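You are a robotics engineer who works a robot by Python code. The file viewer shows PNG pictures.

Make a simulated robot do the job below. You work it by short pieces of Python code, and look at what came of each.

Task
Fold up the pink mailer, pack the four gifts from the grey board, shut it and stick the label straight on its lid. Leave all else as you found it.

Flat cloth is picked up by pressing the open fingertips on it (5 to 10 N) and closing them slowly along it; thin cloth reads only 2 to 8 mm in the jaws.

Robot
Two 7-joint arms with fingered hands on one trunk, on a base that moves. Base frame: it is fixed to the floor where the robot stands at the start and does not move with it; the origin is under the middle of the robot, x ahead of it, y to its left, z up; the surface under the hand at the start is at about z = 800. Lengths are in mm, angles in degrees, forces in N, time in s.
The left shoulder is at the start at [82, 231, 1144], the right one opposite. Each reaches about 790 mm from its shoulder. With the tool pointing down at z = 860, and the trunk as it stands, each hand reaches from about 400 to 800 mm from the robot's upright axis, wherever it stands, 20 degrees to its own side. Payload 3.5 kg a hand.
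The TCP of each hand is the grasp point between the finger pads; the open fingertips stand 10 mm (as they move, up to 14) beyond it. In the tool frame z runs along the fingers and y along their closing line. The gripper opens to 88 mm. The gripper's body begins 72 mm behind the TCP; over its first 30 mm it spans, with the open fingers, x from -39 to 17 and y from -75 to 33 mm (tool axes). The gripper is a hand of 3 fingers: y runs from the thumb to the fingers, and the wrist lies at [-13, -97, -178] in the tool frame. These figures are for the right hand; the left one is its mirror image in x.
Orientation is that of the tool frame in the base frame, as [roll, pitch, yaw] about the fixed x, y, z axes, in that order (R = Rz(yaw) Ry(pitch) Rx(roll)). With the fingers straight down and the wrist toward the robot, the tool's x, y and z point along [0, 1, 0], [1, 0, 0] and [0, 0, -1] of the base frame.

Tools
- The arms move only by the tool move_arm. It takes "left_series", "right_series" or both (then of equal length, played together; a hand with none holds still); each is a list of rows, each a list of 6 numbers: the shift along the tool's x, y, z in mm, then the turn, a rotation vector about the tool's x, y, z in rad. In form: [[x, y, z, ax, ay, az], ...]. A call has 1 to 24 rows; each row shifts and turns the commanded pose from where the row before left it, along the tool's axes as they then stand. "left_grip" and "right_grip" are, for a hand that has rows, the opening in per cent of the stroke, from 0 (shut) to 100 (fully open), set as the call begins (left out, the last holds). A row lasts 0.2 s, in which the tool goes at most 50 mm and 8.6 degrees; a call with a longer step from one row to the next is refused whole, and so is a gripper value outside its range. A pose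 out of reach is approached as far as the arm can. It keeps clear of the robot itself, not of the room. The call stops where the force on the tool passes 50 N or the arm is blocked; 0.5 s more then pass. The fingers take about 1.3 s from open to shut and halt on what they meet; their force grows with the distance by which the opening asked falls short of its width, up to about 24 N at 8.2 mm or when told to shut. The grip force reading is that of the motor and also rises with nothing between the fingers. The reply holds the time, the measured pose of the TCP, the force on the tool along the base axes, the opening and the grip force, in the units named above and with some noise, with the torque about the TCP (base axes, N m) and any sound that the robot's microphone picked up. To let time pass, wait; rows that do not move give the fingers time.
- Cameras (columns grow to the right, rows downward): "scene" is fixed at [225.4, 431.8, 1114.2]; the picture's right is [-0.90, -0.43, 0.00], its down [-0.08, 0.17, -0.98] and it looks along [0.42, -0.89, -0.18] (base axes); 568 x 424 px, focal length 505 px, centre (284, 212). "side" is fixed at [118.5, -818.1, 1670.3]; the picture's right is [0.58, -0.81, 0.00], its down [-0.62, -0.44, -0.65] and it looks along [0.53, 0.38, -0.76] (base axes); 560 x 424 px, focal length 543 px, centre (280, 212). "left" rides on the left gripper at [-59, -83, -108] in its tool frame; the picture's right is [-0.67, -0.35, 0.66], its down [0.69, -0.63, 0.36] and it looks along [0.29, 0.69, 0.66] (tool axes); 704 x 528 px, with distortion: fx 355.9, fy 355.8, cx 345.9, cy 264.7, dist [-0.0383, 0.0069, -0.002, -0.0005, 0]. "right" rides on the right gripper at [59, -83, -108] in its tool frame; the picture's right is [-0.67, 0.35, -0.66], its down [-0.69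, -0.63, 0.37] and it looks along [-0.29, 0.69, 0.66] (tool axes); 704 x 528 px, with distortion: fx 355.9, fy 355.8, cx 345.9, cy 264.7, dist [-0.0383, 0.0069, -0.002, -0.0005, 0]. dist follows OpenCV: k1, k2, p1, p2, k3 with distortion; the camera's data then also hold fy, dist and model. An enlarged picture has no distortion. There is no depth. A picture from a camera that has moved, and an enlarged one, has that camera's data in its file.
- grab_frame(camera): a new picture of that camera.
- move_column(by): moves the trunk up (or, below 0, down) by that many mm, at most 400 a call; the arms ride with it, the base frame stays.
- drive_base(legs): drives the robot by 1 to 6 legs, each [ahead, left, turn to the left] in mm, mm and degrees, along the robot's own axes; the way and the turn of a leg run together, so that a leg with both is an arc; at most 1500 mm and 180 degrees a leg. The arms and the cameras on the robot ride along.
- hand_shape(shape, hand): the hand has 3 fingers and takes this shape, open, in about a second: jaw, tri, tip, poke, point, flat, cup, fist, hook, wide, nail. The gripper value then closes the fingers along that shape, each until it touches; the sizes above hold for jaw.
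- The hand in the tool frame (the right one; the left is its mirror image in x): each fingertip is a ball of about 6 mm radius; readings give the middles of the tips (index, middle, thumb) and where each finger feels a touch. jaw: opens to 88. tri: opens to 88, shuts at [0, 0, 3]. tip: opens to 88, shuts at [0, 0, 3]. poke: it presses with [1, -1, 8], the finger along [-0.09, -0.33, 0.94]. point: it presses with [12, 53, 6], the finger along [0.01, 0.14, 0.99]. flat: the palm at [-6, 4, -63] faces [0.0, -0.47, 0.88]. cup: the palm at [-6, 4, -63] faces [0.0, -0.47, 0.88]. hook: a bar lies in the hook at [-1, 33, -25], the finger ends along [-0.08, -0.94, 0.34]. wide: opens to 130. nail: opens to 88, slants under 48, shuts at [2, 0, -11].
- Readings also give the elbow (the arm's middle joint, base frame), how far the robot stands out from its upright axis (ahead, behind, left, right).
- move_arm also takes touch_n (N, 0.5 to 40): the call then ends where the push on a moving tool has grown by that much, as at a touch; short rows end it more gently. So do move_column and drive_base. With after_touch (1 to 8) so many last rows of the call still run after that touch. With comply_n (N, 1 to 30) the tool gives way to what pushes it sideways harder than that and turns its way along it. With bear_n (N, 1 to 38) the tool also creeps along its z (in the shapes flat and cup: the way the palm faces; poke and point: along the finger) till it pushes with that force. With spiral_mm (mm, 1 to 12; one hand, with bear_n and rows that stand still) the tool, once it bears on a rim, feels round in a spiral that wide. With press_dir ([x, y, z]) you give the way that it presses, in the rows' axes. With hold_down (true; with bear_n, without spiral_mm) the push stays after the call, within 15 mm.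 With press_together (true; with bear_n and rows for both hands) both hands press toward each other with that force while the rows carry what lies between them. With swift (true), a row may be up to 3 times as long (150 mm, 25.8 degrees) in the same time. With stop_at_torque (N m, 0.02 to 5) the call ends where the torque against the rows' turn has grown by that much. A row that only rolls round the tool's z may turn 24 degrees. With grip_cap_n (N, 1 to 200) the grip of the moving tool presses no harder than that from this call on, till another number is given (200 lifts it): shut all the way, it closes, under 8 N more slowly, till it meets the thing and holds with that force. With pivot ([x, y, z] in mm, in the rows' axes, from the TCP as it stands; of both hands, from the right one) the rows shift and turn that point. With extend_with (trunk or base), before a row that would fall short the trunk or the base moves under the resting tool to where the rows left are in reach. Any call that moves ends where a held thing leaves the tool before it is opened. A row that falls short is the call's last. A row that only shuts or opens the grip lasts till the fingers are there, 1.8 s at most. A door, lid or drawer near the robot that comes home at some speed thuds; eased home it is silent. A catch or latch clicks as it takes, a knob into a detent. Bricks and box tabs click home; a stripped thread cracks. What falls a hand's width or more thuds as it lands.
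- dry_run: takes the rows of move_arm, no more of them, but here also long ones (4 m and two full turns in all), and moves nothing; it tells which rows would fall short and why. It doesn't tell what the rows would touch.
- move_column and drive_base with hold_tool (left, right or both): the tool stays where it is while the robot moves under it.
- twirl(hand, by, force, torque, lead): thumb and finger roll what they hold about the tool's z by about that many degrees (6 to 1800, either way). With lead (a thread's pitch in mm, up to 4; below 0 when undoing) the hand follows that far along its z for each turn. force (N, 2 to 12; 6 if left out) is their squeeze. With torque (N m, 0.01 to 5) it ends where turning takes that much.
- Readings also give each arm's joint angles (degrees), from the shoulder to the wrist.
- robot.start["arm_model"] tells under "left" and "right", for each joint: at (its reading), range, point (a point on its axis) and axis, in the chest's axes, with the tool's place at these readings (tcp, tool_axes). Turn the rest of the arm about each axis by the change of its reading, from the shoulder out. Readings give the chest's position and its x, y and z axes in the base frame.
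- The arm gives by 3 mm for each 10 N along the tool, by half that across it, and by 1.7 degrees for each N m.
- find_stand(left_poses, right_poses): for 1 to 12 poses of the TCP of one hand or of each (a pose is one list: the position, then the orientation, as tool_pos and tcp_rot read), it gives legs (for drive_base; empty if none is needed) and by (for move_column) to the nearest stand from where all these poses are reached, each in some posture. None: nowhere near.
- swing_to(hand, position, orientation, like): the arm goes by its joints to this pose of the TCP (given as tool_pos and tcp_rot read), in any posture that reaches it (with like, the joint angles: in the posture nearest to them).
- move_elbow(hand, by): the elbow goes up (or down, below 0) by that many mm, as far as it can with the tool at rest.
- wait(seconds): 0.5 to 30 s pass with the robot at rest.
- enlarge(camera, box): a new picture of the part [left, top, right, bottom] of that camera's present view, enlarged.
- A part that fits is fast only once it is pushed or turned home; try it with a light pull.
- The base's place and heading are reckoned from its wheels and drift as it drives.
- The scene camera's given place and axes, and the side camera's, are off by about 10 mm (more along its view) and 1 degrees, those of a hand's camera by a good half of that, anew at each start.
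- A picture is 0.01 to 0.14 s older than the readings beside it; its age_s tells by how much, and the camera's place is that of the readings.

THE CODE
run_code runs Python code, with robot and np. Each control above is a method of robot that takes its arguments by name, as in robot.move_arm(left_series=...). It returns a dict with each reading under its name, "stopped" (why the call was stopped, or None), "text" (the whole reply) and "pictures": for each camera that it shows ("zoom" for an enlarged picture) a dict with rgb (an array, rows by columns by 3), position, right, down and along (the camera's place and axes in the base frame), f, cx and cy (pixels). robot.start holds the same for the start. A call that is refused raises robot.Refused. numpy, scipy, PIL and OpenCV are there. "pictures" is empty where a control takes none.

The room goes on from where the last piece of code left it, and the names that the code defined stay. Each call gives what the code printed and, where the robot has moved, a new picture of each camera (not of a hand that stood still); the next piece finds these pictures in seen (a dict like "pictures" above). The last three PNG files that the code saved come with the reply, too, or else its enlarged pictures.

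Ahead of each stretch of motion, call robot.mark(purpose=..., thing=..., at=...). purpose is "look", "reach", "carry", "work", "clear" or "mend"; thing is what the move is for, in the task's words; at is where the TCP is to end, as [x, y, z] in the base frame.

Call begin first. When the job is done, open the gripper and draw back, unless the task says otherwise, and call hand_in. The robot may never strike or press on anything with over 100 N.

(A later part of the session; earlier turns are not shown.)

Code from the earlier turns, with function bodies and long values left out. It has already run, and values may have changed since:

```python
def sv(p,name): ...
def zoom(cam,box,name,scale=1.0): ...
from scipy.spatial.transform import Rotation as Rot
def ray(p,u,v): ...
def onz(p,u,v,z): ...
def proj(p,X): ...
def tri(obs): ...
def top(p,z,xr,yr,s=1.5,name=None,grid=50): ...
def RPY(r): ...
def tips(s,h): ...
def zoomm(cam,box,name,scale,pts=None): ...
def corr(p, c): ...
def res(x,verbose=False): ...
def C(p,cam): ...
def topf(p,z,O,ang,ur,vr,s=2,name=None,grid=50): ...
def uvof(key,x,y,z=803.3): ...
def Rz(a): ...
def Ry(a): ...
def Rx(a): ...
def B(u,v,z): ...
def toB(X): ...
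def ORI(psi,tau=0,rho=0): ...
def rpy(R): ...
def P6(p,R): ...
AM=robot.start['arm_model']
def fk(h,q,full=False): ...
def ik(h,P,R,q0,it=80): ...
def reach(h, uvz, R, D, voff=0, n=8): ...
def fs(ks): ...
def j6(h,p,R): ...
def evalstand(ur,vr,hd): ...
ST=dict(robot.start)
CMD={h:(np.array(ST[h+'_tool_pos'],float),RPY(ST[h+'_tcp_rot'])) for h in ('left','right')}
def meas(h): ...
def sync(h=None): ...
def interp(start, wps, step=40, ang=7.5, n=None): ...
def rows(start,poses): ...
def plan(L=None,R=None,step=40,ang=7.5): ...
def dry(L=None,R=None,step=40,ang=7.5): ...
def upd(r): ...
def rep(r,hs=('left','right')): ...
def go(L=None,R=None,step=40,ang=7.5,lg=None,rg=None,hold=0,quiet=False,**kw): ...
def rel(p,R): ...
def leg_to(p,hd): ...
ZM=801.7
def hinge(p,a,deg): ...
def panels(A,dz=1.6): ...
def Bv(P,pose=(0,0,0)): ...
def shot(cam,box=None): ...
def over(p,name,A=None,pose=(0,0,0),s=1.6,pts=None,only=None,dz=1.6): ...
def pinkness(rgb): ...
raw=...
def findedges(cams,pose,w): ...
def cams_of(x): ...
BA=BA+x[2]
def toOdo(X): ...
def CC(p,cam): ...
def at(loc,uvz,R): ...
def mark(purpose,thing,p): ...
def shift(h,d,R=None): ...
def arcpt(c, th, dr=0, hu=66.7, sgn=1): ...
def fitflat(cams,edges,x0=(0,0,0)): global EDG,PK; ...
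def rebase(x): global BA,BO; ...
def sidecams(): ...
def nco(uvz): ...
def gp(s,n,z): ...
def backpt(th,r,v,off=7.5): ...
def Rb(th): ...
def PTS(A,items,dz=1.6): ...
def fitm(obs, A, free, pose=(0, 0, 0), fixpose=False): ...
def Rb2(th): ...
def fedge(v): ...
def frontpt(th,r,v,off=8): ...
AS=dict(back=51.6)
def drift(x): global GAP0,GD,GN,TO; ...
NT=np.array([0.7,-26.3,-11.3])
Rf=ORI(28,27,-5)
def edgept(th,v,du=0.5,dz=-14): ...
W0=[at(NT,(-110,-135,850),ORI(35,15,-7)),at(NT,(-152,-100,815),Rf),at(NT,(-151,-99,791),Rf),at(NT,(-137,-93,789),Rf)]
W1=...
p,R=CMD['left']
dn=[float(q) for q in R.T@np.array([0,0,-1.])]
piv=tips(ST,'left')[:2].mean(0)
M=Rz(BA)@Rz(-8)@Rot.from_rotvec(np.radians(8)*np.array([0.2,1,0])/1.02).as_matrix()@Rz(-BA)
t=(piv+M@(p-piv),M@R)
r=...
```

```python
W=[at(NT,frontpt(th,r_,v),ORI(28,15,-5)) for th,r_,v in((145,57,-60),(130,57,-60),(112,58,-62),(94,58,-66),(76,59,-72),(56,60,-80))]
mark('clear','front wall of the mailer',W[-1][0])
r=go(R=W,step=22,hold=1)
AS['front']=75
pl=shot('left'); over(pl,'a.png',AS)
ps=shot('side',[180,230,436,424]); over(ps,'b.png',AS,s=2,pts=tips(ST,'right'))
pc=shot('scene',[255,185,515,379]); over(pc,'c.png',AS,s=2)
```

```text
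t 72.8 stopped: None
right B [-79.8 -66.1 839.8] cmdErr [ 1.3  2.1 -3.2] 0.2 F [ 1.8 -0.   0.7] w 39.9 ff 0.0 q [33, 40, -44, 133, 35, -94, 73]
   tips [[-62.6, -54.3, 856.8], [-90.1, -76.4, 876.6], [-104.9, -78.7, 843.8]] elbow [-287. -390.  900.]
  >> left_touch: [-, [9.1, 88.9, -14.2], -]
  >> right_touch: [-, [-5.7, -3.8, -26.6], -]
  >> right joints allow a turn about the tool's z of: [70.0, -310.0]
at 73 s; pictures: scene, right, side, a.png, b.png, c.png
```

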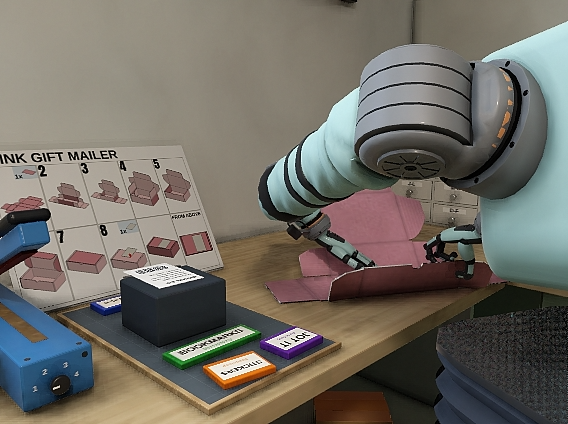

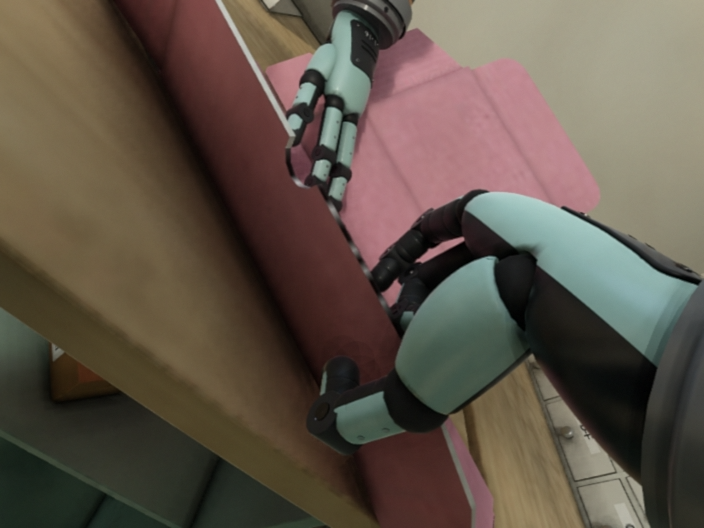

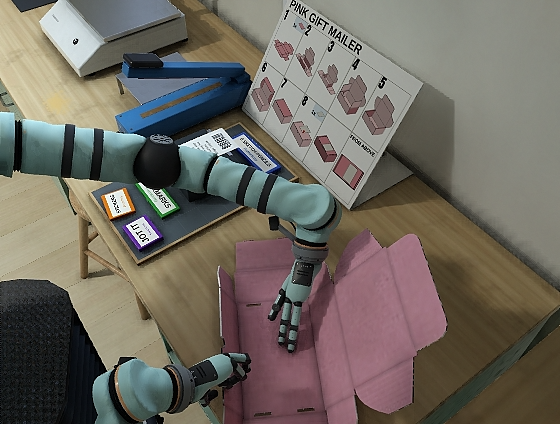

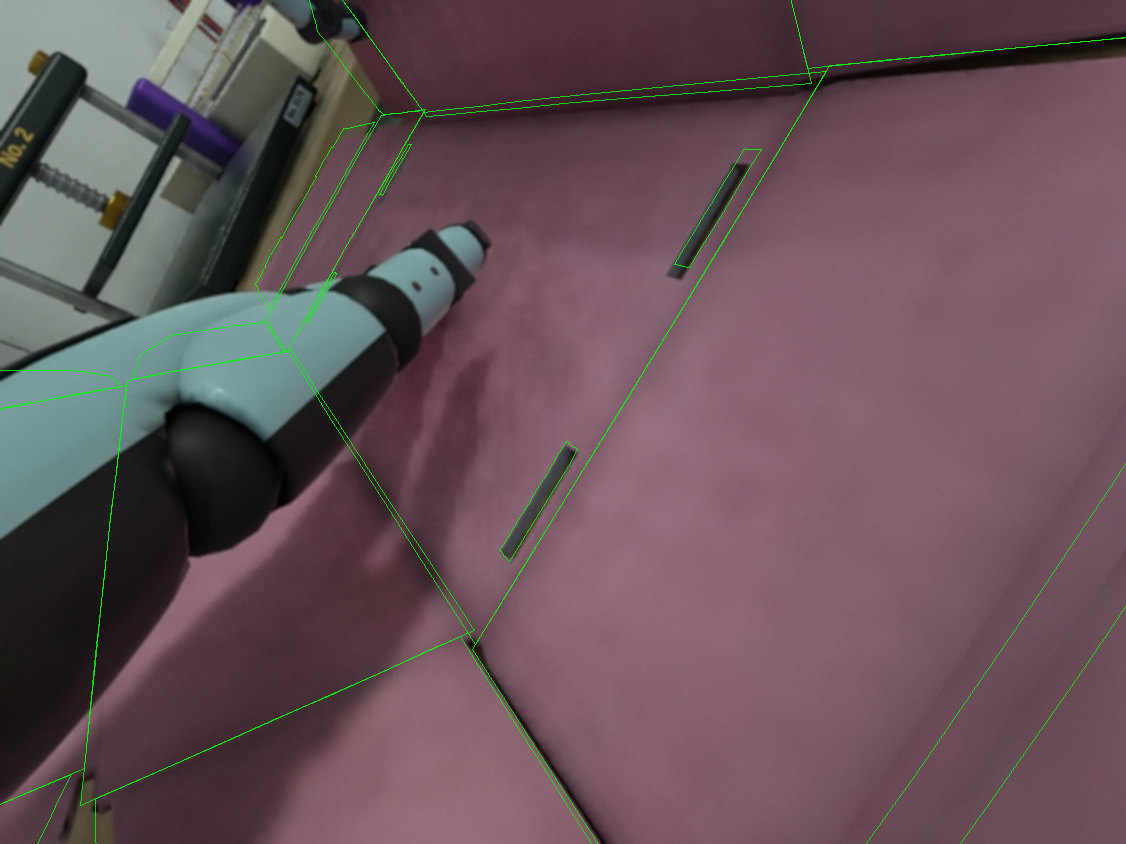

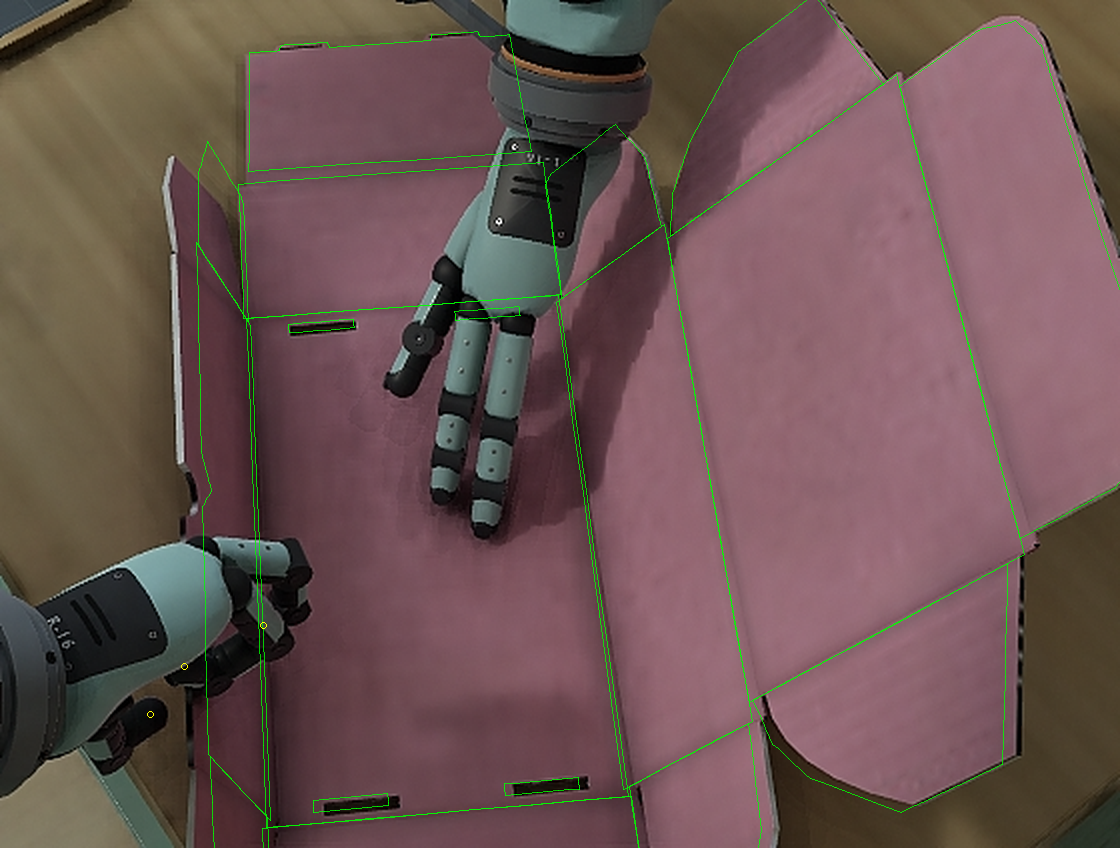

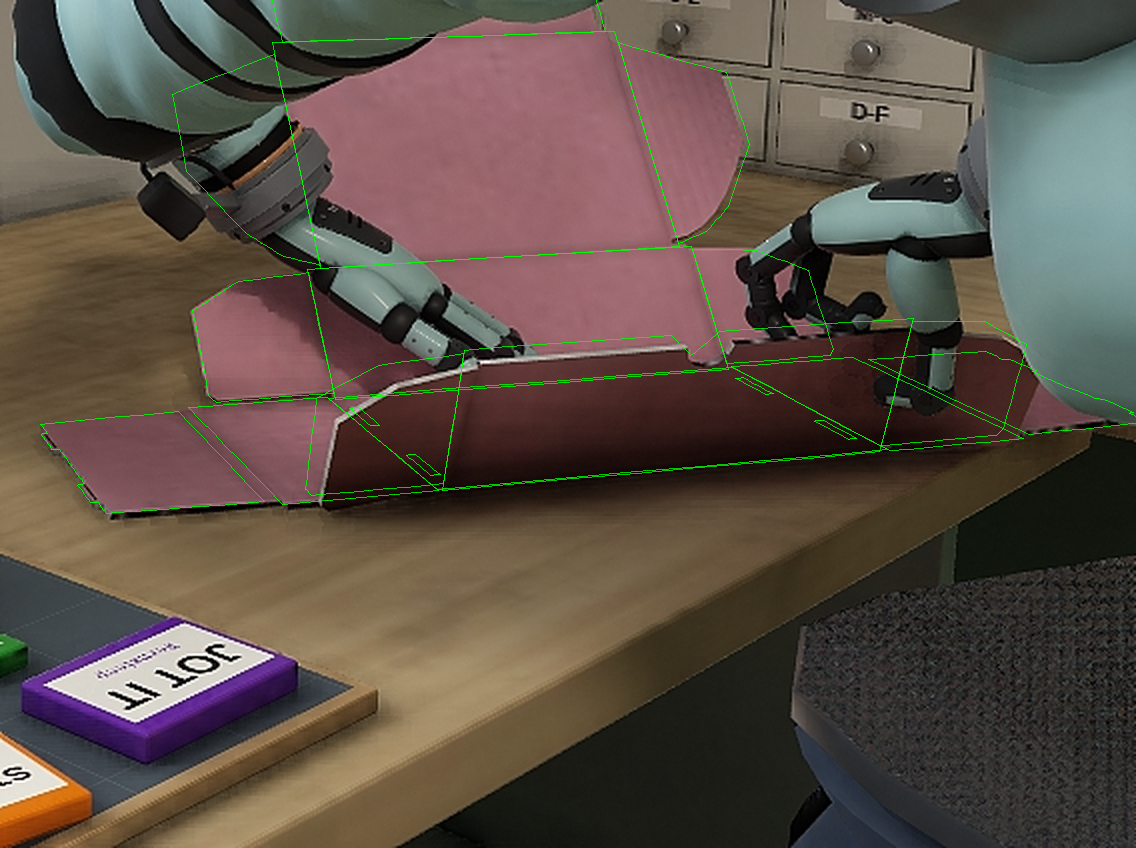

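```python
W=[shift('right',(12,-3,14)),shift('right',(14,-20,45)),shift('right',(5,-60,60))]
mark('clear','front wall of the mailer',W[-1][0])
r=go(R=W,step=25,hold=1)
AS['front']=80
ps=shot('side',[180,230,436,424]); over(ps,'b.png',AS,s=2)
pc=shot('scene',[255,185,515,379]); over(pc,'c.png',AS,s=2)
pr=shot('right'); over(pr,'a.png',AS)
```

```text
t 74.5 stopped: None
right B [ -75.2 -128.5  902. ] cmdErr [ 0.9 -0.3 -1. ] 0.2 F [-0.   0.3  0.1] w 39.9 ff 0.0 q [33, 53, -30, 142, 53, -95, 72]
   tips [[-58.0, -116.7, 919.0], [-84.9, -138.1, 939.5], [-100.3, -141.1, 906.0]] elbow [-285. -447.  952.]
  >> left_touch: [-, [8.8, 88.6, -13.9], -]
  >> right joints allow a turn about the tool's z of: [80.0, -300.0]
at 74 s; pictures: scene, right, side, b.png, c.png, a.png
```

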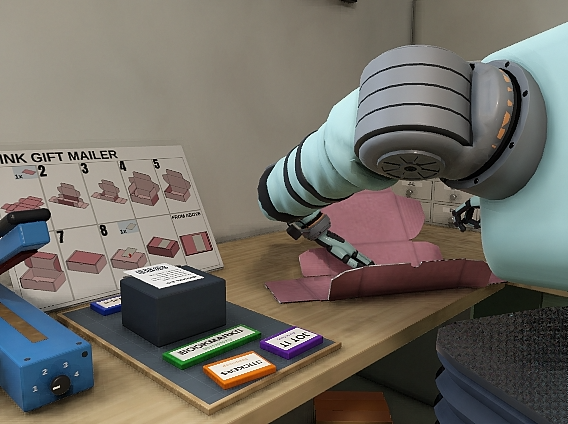

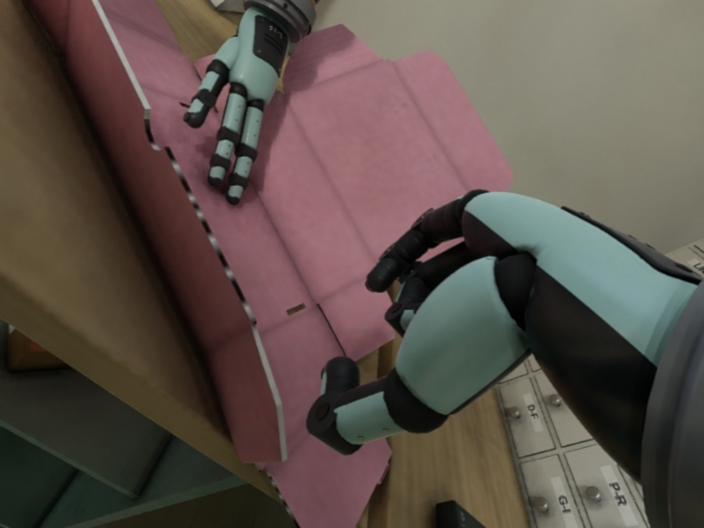

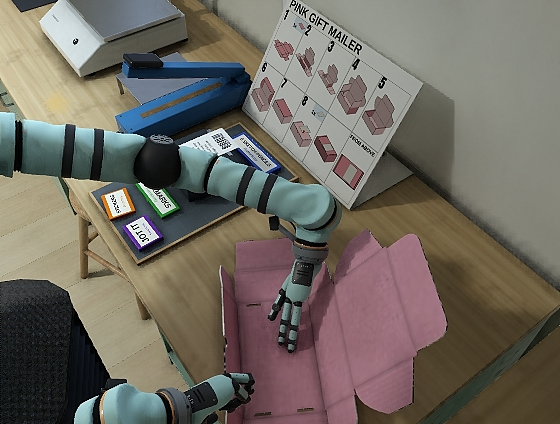

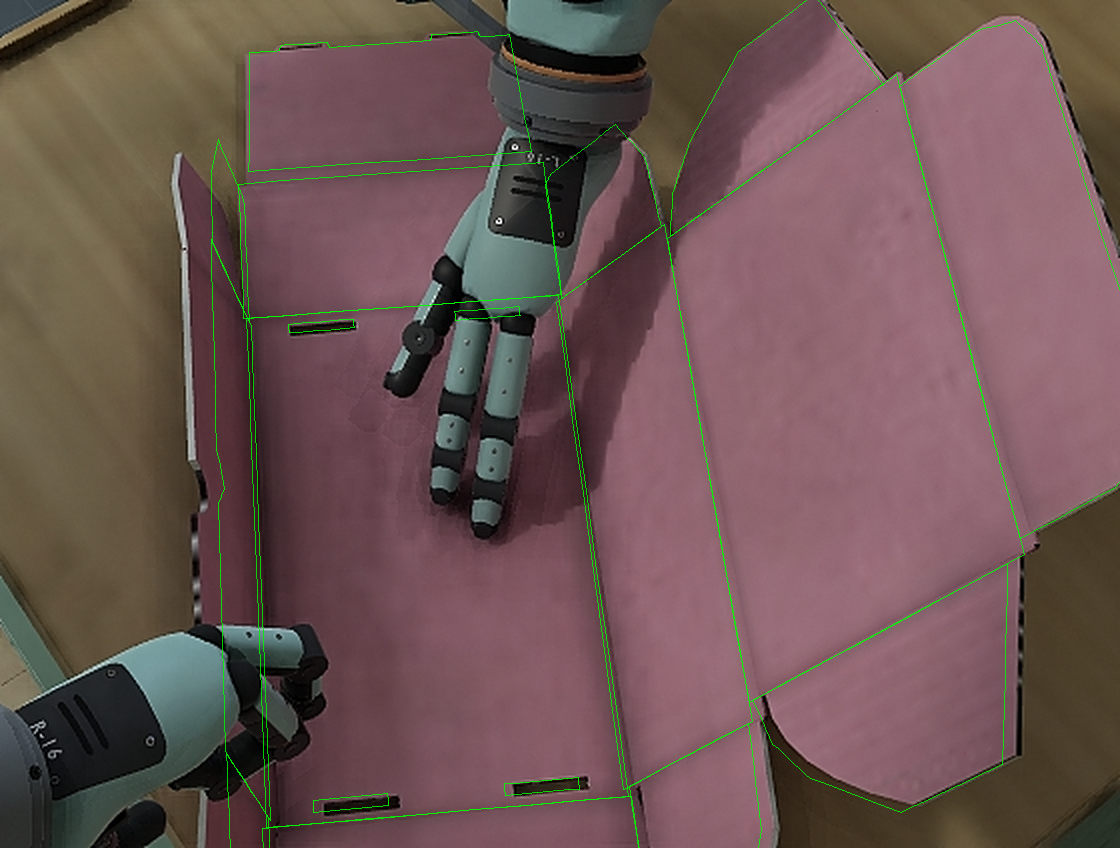

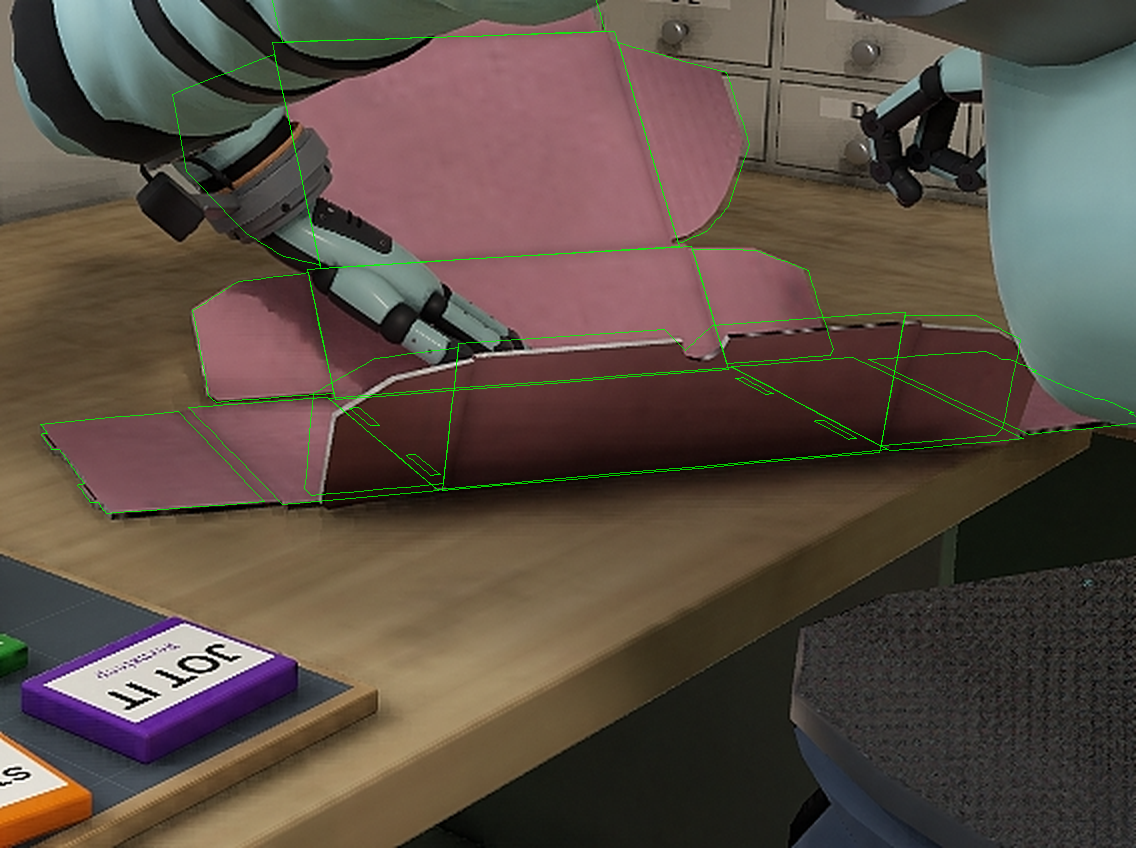

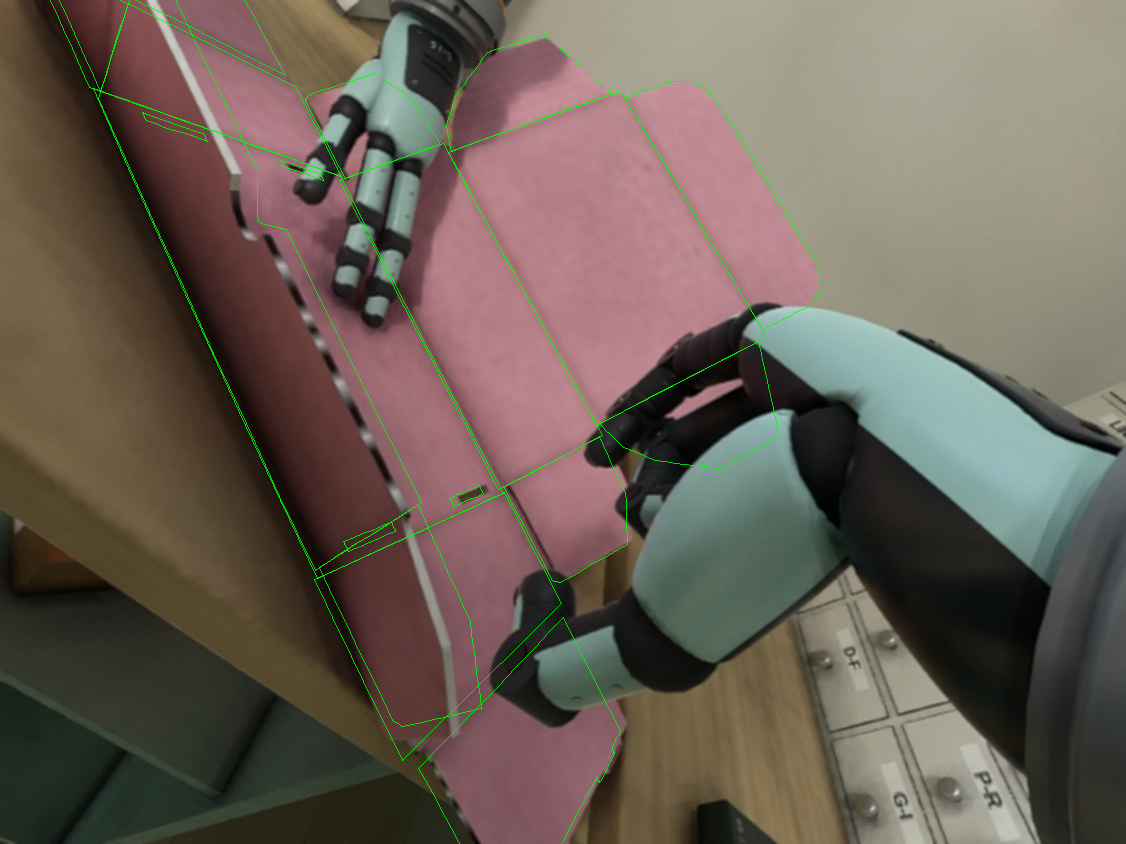

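```python
obs=[(ps,2,[(('floor',-49.1,-99.4),(324,803)),(('floor',-21.6,-103.7),(399,807)),(('floor',21.6,-99.4),(512,783)),(('floor',49.1,-103.7),(588,788)),(('floor',-49.1,99.4),(289,335)),(('floor',-21.6,103.7),(356,320)),(('iL',-60.7,250.5),(246,55)),(('oL',-68,177.3),(238,186)),(('eFL',-117.5,167),(182,153)),(('front',-135.3,105),(188,247)),(('front',-135.3,11.2),(196,460)),(('wR',236.7,-157),(1017,756)),(('wR',192.6,-157),(913,803)),(('lid',265,98),(899,72))]),
(pr,1.6,[(('front',-135.3,11.2),(241,174)),(('front',-135.3,-11.2),(272,235)),(('front',-135.3,-105),(411,516)),(('eFR',-131,-141.5),(450,642)),(('eFR',-117.5,-167),(458,735)),(('floor',49.1,-103.7),(487,492)),(('eBR',117.5,-167),(629,543))])]
x,A=fitm(obs,dict(front=68,back=51,eFL=-7,eFR=-7),['front','back','eFL','eFR','eBR'])
rebase(x); AS={k:A[k] for k in('front','back','eFL','eFR')}
pl=shot('left'); pz=shot('left',[0,0,260,200]); over(pz,'a.png',None,s=1.6)
p0=C(raw['left'],'left') if False else None
print([toB(toOdo(q)).round(0) for q in([278,-877,800],[205,-711,800],[147,-683,800])])
over(shot('right',[380,430,560,528]),'b.png',None,s=1.2)
```

```text
pose [1.96, -0.59, 0.88] {'front': 73.1, 'back': 51.3, 'eFL': -8.8, 'eFR': -7.4, 'eBR': 0.3} res [0.4, 0.2, 0.7, 0.4, 0.6, 0.7, 0.3, 0.6, 0.2, 1.7, 1.8, 0.5, 1.3, 0.5, 0.9, 1.0, 0.3, 0.2, 0.1, 0.3, 1.5]
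[array([ 109., -347.,  800.]), array([ -64., -292.,  800.]), array([-123., -317.,  800.])]
at 74 s; pictures: a.png, b.png
```

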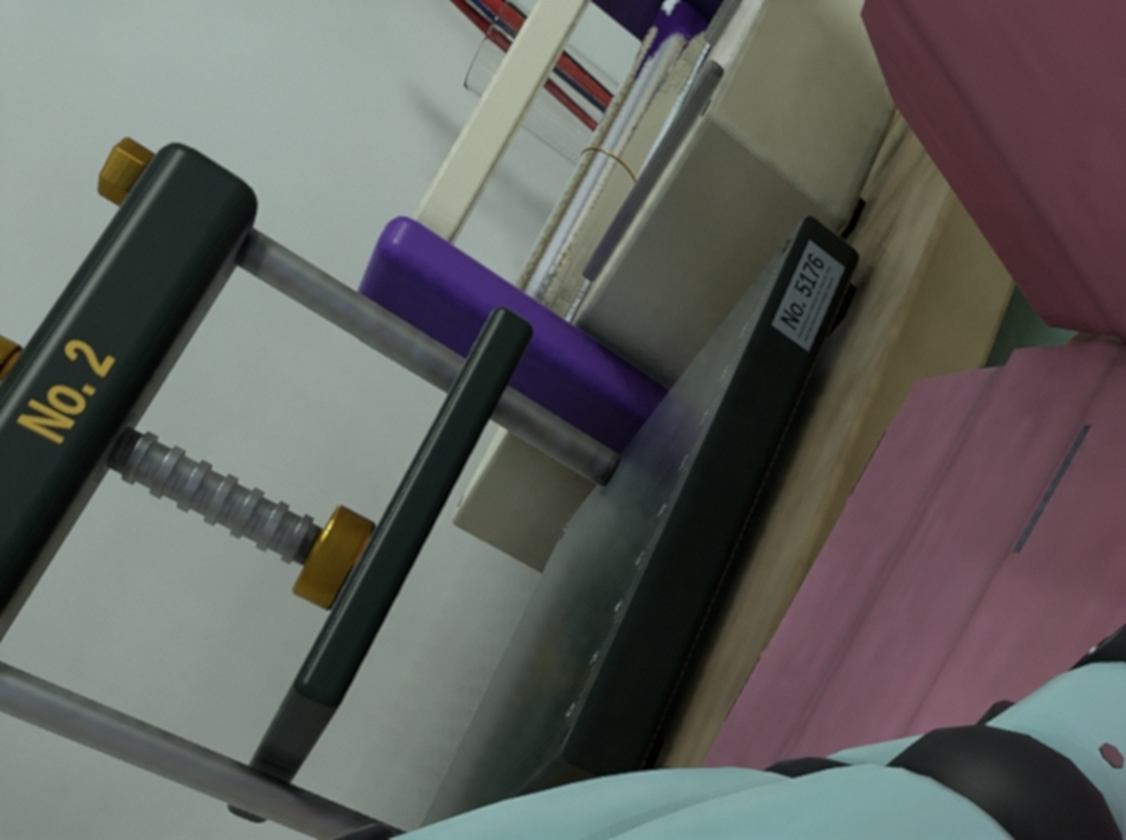

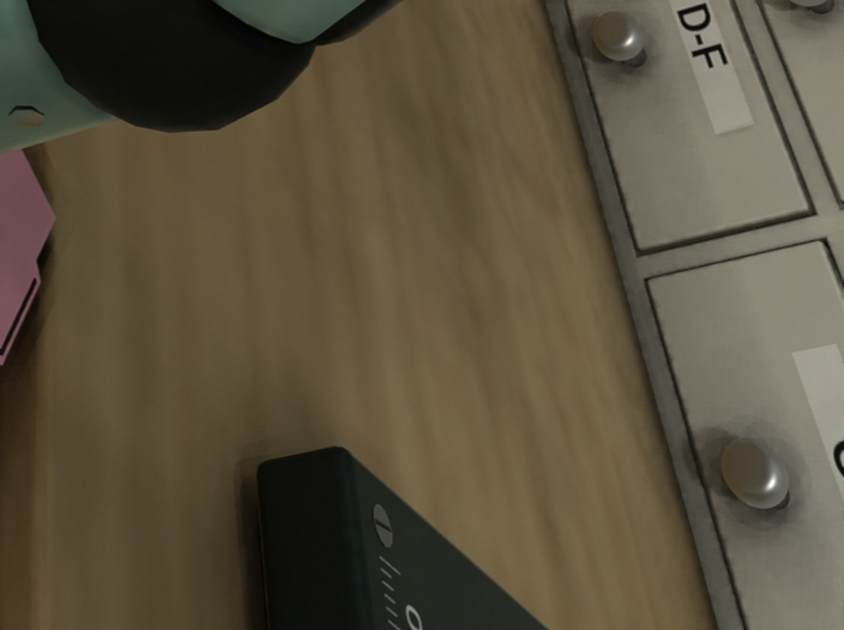

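```python
names=[k for k,v in globals().items() if callable(v) and not k.startswith('_')]
p1=shot('side',[180,230,436,424]); over(p1,'a.png',AS,s=1.4)
p2=shot('scene',[255,185,515,379]); over(p2,'b.png',AS,s=1.4)
p3=shot('right'); over(p3,'c.png',AS,s=1.4)
rep({'t':0,'stopped':None,'text':''})
print(ST['text'])
```

```text
t 0 stopped: None
left B [ 44.4  91.2 788.6] cmdErr [ 0.1 -0.5 -0.4] 0.1 F [ 1.4  0.5 16.2] w 0.0 ff 0.0 q [76, 21, -55, 38, 131, -95, -63]
   tips [[8.1, 17.9, 810.1], [23.8, 4.4, 806.5], [-3.9, 58.4, 827.0]] elbow [-181.  272. 1020.]
right B [ -79.1 -126.7  902. ] cmdErr [ 0.9 -0.3 -1. ] 0.2 F [-0.   0.3  0.1] w 39.9 ff 0.0 q [33, 53, -30, 142, 53, -95, 72]
   tips [[-61.7, -115.2, 919.0], [-88.9, -136.2, 939.5], [-104.4, -139.0, 906.0]] elbow [-294. -442.  952.]
t: 74.5
left_tool_pos: [552.6, -553.9, 788.6]
left_tcp_rot: [179.7, -1.0, -69.4]
left_contact_force: [1.3, -0.8, 16.2]
left_still pressing with: 15
left_moment: [-0.62, 1.32, 0.14]
left_gripper_width: 0.0
left_finger_force: 0.0
left_shape: flat
left_fingertips: [[-9.7, 81.3, -21.2], [9.5, 88.8, -17.3], [-34.1, 47.1, -38.8]]
left_touch: [-, [8.8, 88.6, -13.9], -]
left_joint angles: [76.0, 21.4, -54.8, 38.5, 131.3, -95.2, -62.7]
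left_elbow: [547.2, -265.2, 1020.0]
right_tool_pos: [306.2, -598.8, 902.0]
right_tcp_rot: [165.0, 4.8, 65.9]
right_contact_force: [0.2, 0.2, 0.1]
right_moment: [-0.03, -0.02, 0.0]
right_gripper_width: 39.9
right_finger_force: 0.0
right_shape: nail
right_fingertips: [[1.3, 24.4, -11.2], [-7.3, -3.0, -39.1], [-0.2, -26.1, -11.1]]
right_joint angles: [32.9, 52.8, -30.2, 141.7, 52.9, -95.2, 72.1]
right_elbow: [-73.6, -636.4, 951.5]
right joints allow a turn about the tool's z of: [80.0, -300.0]
trunk travel left (down, up): [-199.0, 255.0]
robot x, y, heading: [109.8, -175.6, -46.4]
stands out: [689.0, 260.0, 325.0, 529.0]
chest position: [127.9, -191.3, 1122.0]
chest axes: [[0.6834, -0.709, -0.174], [0.7201, 0.6939, 0.0003], [0.1206, -0.1255, 0.9847]]
at 74 s; pictures: a.png, b.png, c.png
```

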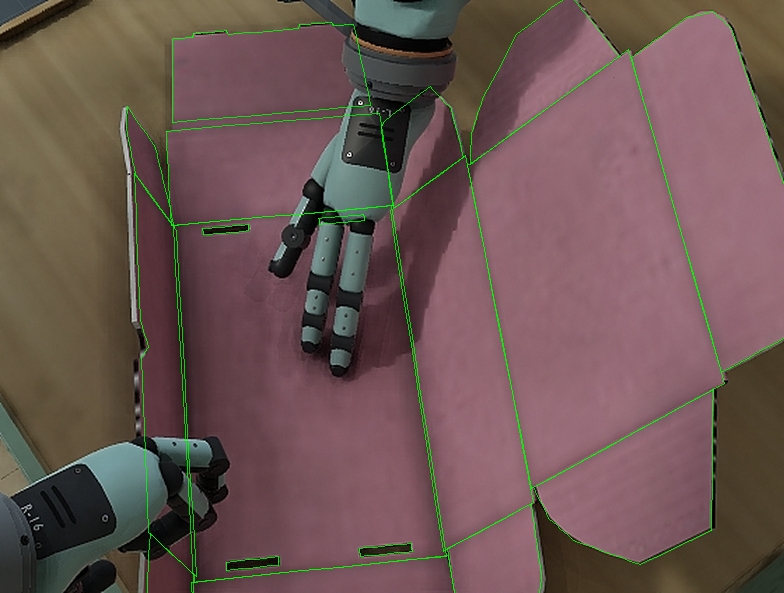

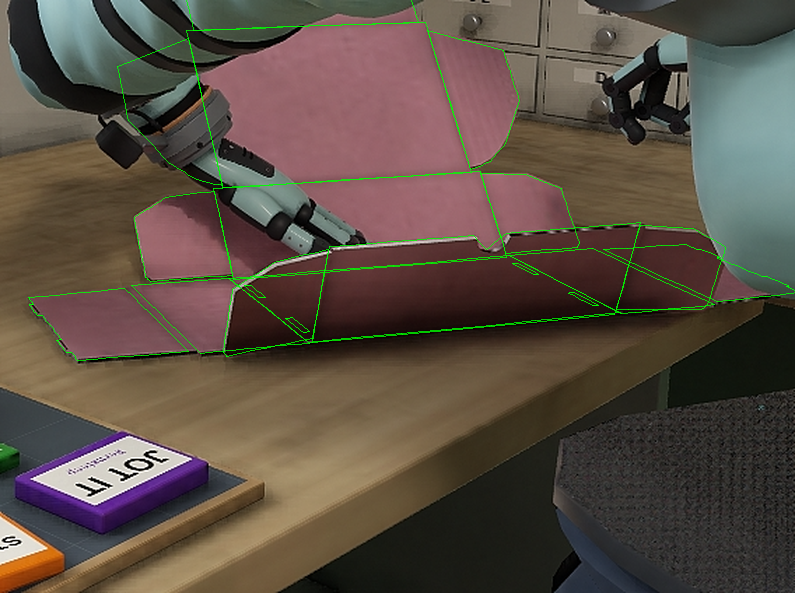

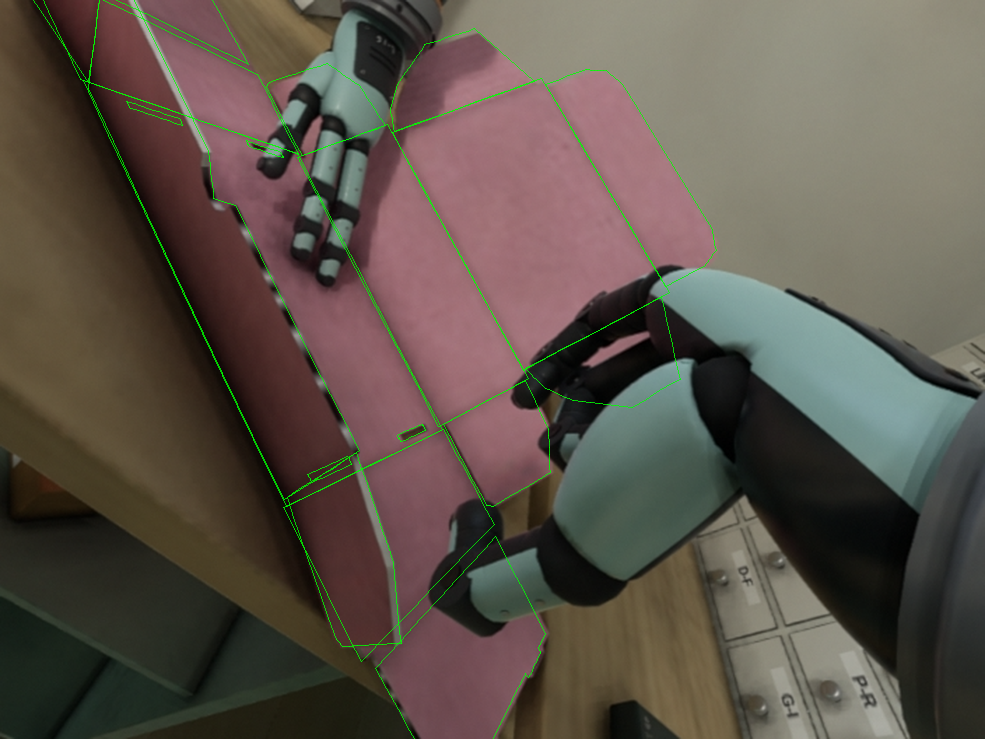

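```python
def earpt(wall,side,th,ph,s,r,off=7.7):
    k=-1 if wall=='F' else 1
    t=np.radians(th); f=np.radians(ph)
    rh=np.array([k*np.cos(t),0,np.sin(t)]); n=np.array([-k*np.sin(t),0,np.cos(t)]); e=np.array([0,side,0.])
    d=np.cos(f)*e+np.sin(f)*n; m=-np.sin(f)*e+np.cos(f)*n
    return np.array([k*66.7,0,ZM])+r*rh+105*e+s*d-off*m
T100=(-0.1,-50.1,1.6); I100=(0.3,47.4,1.8)
def shoulder(h):
    Cx=np.array(ST['chest axes']); return np.array(ST['chest position'])+np.array(AM[h]['point'][1])@Cx
def wd(h,pose): return np.linalg.norm(j6(h,*pose)-shoulder(h))
print(toB(shoulder('right')),toB(shoulder('left')))
W=[at(T100,(-122,-153,880),ORI(24,22,-2)), at(T100,(-114,-153,838),ORI(22,28,0)), at(T100,earpt('F',-1,73,-7,49,30,13),ORI(22,28,0))]
for ph in (5,25,45,65,85,105,120,135):
    W.append(at(T100,earpt('F',-1,73+10*max(0,np.cos(np.radians(ph))),ph,49,30),ORI(np.interp(ph,[0,90,135,170],[24,52,64,68]),28,0)))
W2=[at(T100,earpt('F',-1,72,ph,49,30),ORI(np.interp(ph,[0,90,135,170],[24,52,64,68]),28,0)) for ph in (145,155,165,172)]
for w in W+W2: print(toB(w[0]+w[1]@T100).round(0),toB(w[0]+w[1]@I100).round(0),round(wd('right',w)))
r=dry(R=W+W2)
```

```text
[-447.1 -237.2 1116.6] [-465.9  233.8 1143.7]
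[-122. -153.  880.] [ -40. -116.  916.] 245
[-114. -153.  838.] [ -34. -120.  884.] 264
[ -94. -152.  825.] [ -14. -119.  870.] 289
[ -74. -154.  831.] [   4. -117.  877.] 305
[ -57. -153.  833.] [  16. -107.  879.] 325
[ -43. -145.  836.] [ 25. -92. 882.] 344
[ -33. -133.  840.] [ 28. -72. 886.] 361
[ -29. -117.  844.] [ 26. -50. 889.] 374
[ -28. -100.  845.] [ 20. -28. 890.] 385
[-31. -87. 844.] [ 12. -12. 890.] 390
[-37. -76. 842.] [  0.   2. 888.] 394
[-43. -69. 841.] [ -7.   9. 886.] 391
[-50. -64. 839.] [-15.  15. 884.] 389
[-57. -60. 836.] [-24.  20. 882.] 386
[-62. -58. 835.] [-30.  23. 880.] 383
every row is in reach
right fingertips at the last pose, as now bent (base frame): [[427.0, -548.0, 879.0], [393.0, -567.0, 890.0], [384.0, -563.0, 856.0]]
at 74 s; pictures: scene, side
```

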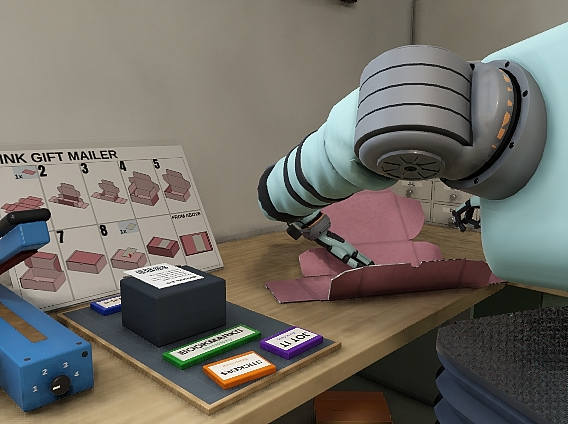

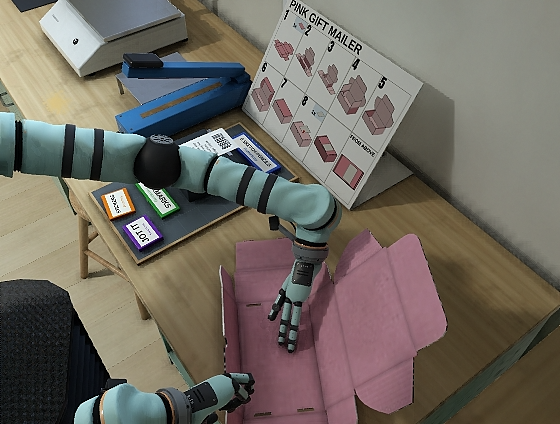

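```python
mark('reach','front right ear of the mailer',W[2][0])
r=go(R=W[:3],rg=100,step=25,ang=6)
mark('work','front right ear of the mailer',W2[-1][0])
r=go(R=W[3:],step=20,ang=6)
p3=shot('right'); over(p3,'c.png',{**AS,'eFR':135},s=1.4)
p1=shot('side',[180,230,436,424]); over(p1,'a.png',{**AS,'eFR':135},s=1.4)
```

```text
t 76.1 stopped: None
right B [ -54.2 -135.5  843.9] cmdErr [-1.   0.2 -5.9] 0.2 F [0.4 0.5 0.8] w 81.3 ff 0.1 q [17, 49, -30, 133, 19, -63, 65]
   tips [[-14.4, -119.1, 864.5], [-70.8, -150.2, 877.0], [-94.5, -150.9, 819.5]] elbow [-367. -440.  909.]
  >> left_touch: [-, [9.4, 88.4, -14.5], -]
  >> right joints allow a turn about the tool's z of: [70.0, -60.0]
t 79.3 stopped: None
right B [-16.8 -38.  865.9] cmdErr [ 1.3 -1.3 -1.1] 0.4 F [ 0.2 -0.6  0.1] w 84.0 ff 0.1 q [64, 64, -72, 111, 64, -12, 16]
   tips [[1.5, 0.8, 886.8], [-19.5, -60.2, 898.9], [-34.7, -77.4, 842.0]] elbow [-217. -436. 1060.]
  >> left_touch: [-, [8.7, 88.8, -13.8], -]
  >> right_touch: [-, -, [6.8, -47.6, 3.3]]
  >> right joints allow a turn about the tool's z of: [120.0, 0.0]
at 79 s; pictures: scene, right, side, c.png, a.png
```

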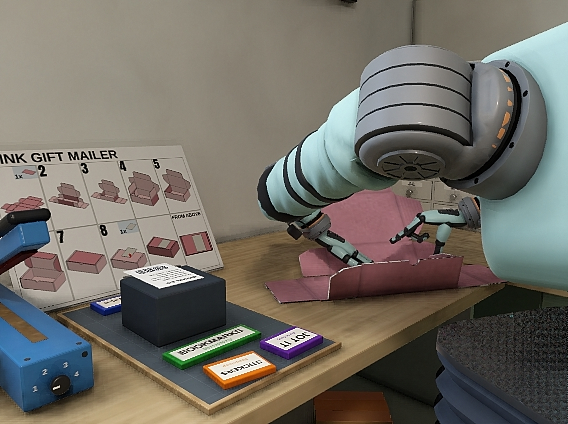

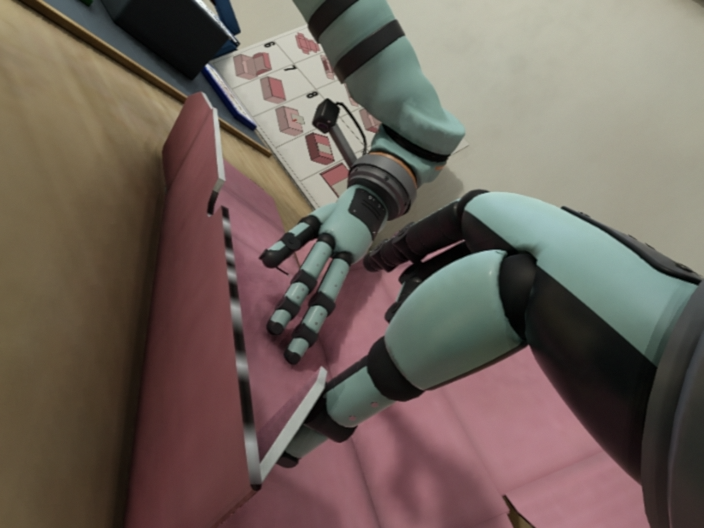

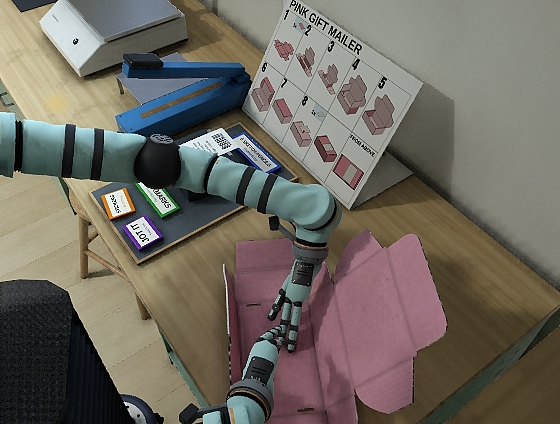

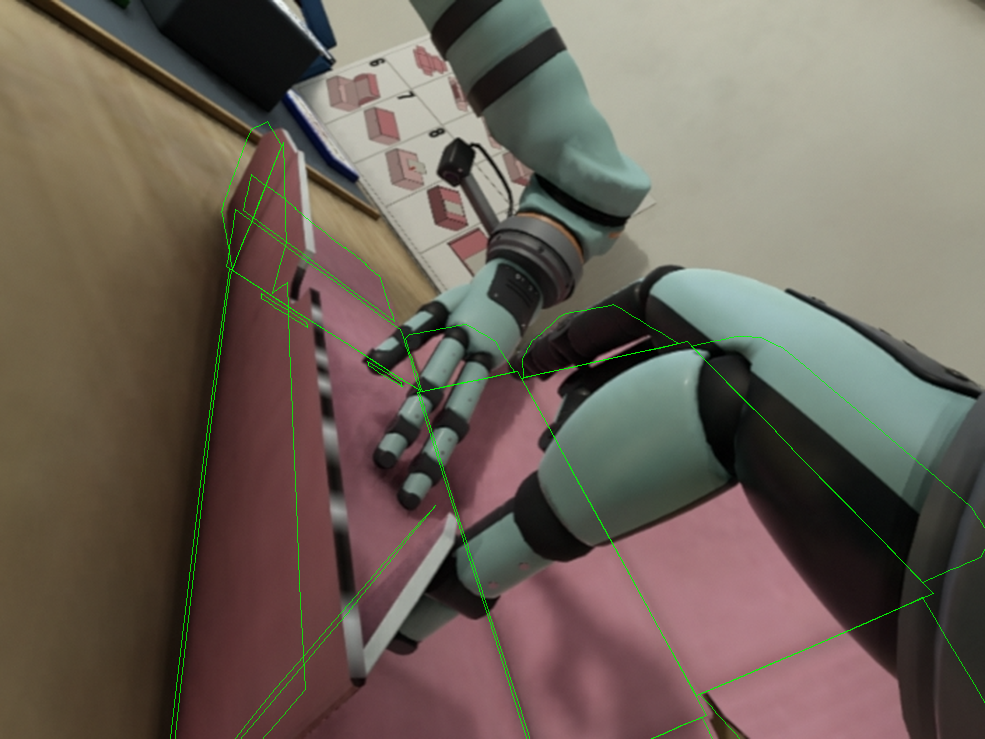

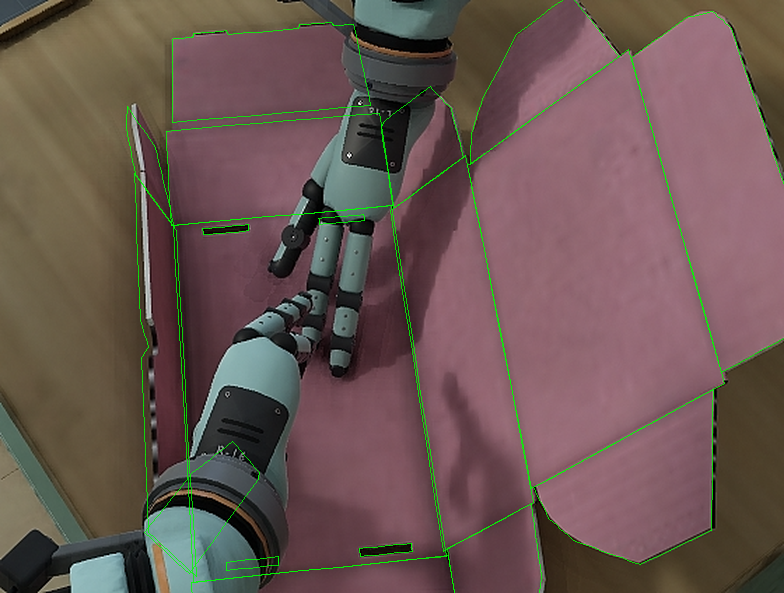

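```python
W2=[at(T100,earpt('F',-1,75,ph,49,30),ORI(np.interp(ph,[0,90,135,170],[24,52,64,68]),28,0)) for ph in (145,155,165,172)]
r=go(R=W2,step=6,ang=6,touch_n=3.5)
p3=shot('right'); over(p3,'c.png',{**AS,'front':76,'eFR':170},s=1.4)
```

```text
t 81.5 stopped: None
right B [-45.8 -19.  855.8] cmdErr [-1.4 -1.8 -3.5] 0.3 F [ 0.3 -0.5 -0.1] w 80.3 ff 0.0 q [62, 61, -71, 113, 61, -14, 16]
   tips [[-29.8, 21.0, 876.5], [-46.7, -41.3, 888.8], [-61.5, -59.1, 831.1]] elbow [-216. -431. 1040.]
  >> left_touch: [-, [9.5, 89.4, -13.5], -]
  >> right_touch: [-, -, [4.0, -56.4, 5.6]]
  >> right joints allow a turn about the tool's z of: [110.0, 0.0]
at 82 s; pictures: scene, right, side, c.png
```

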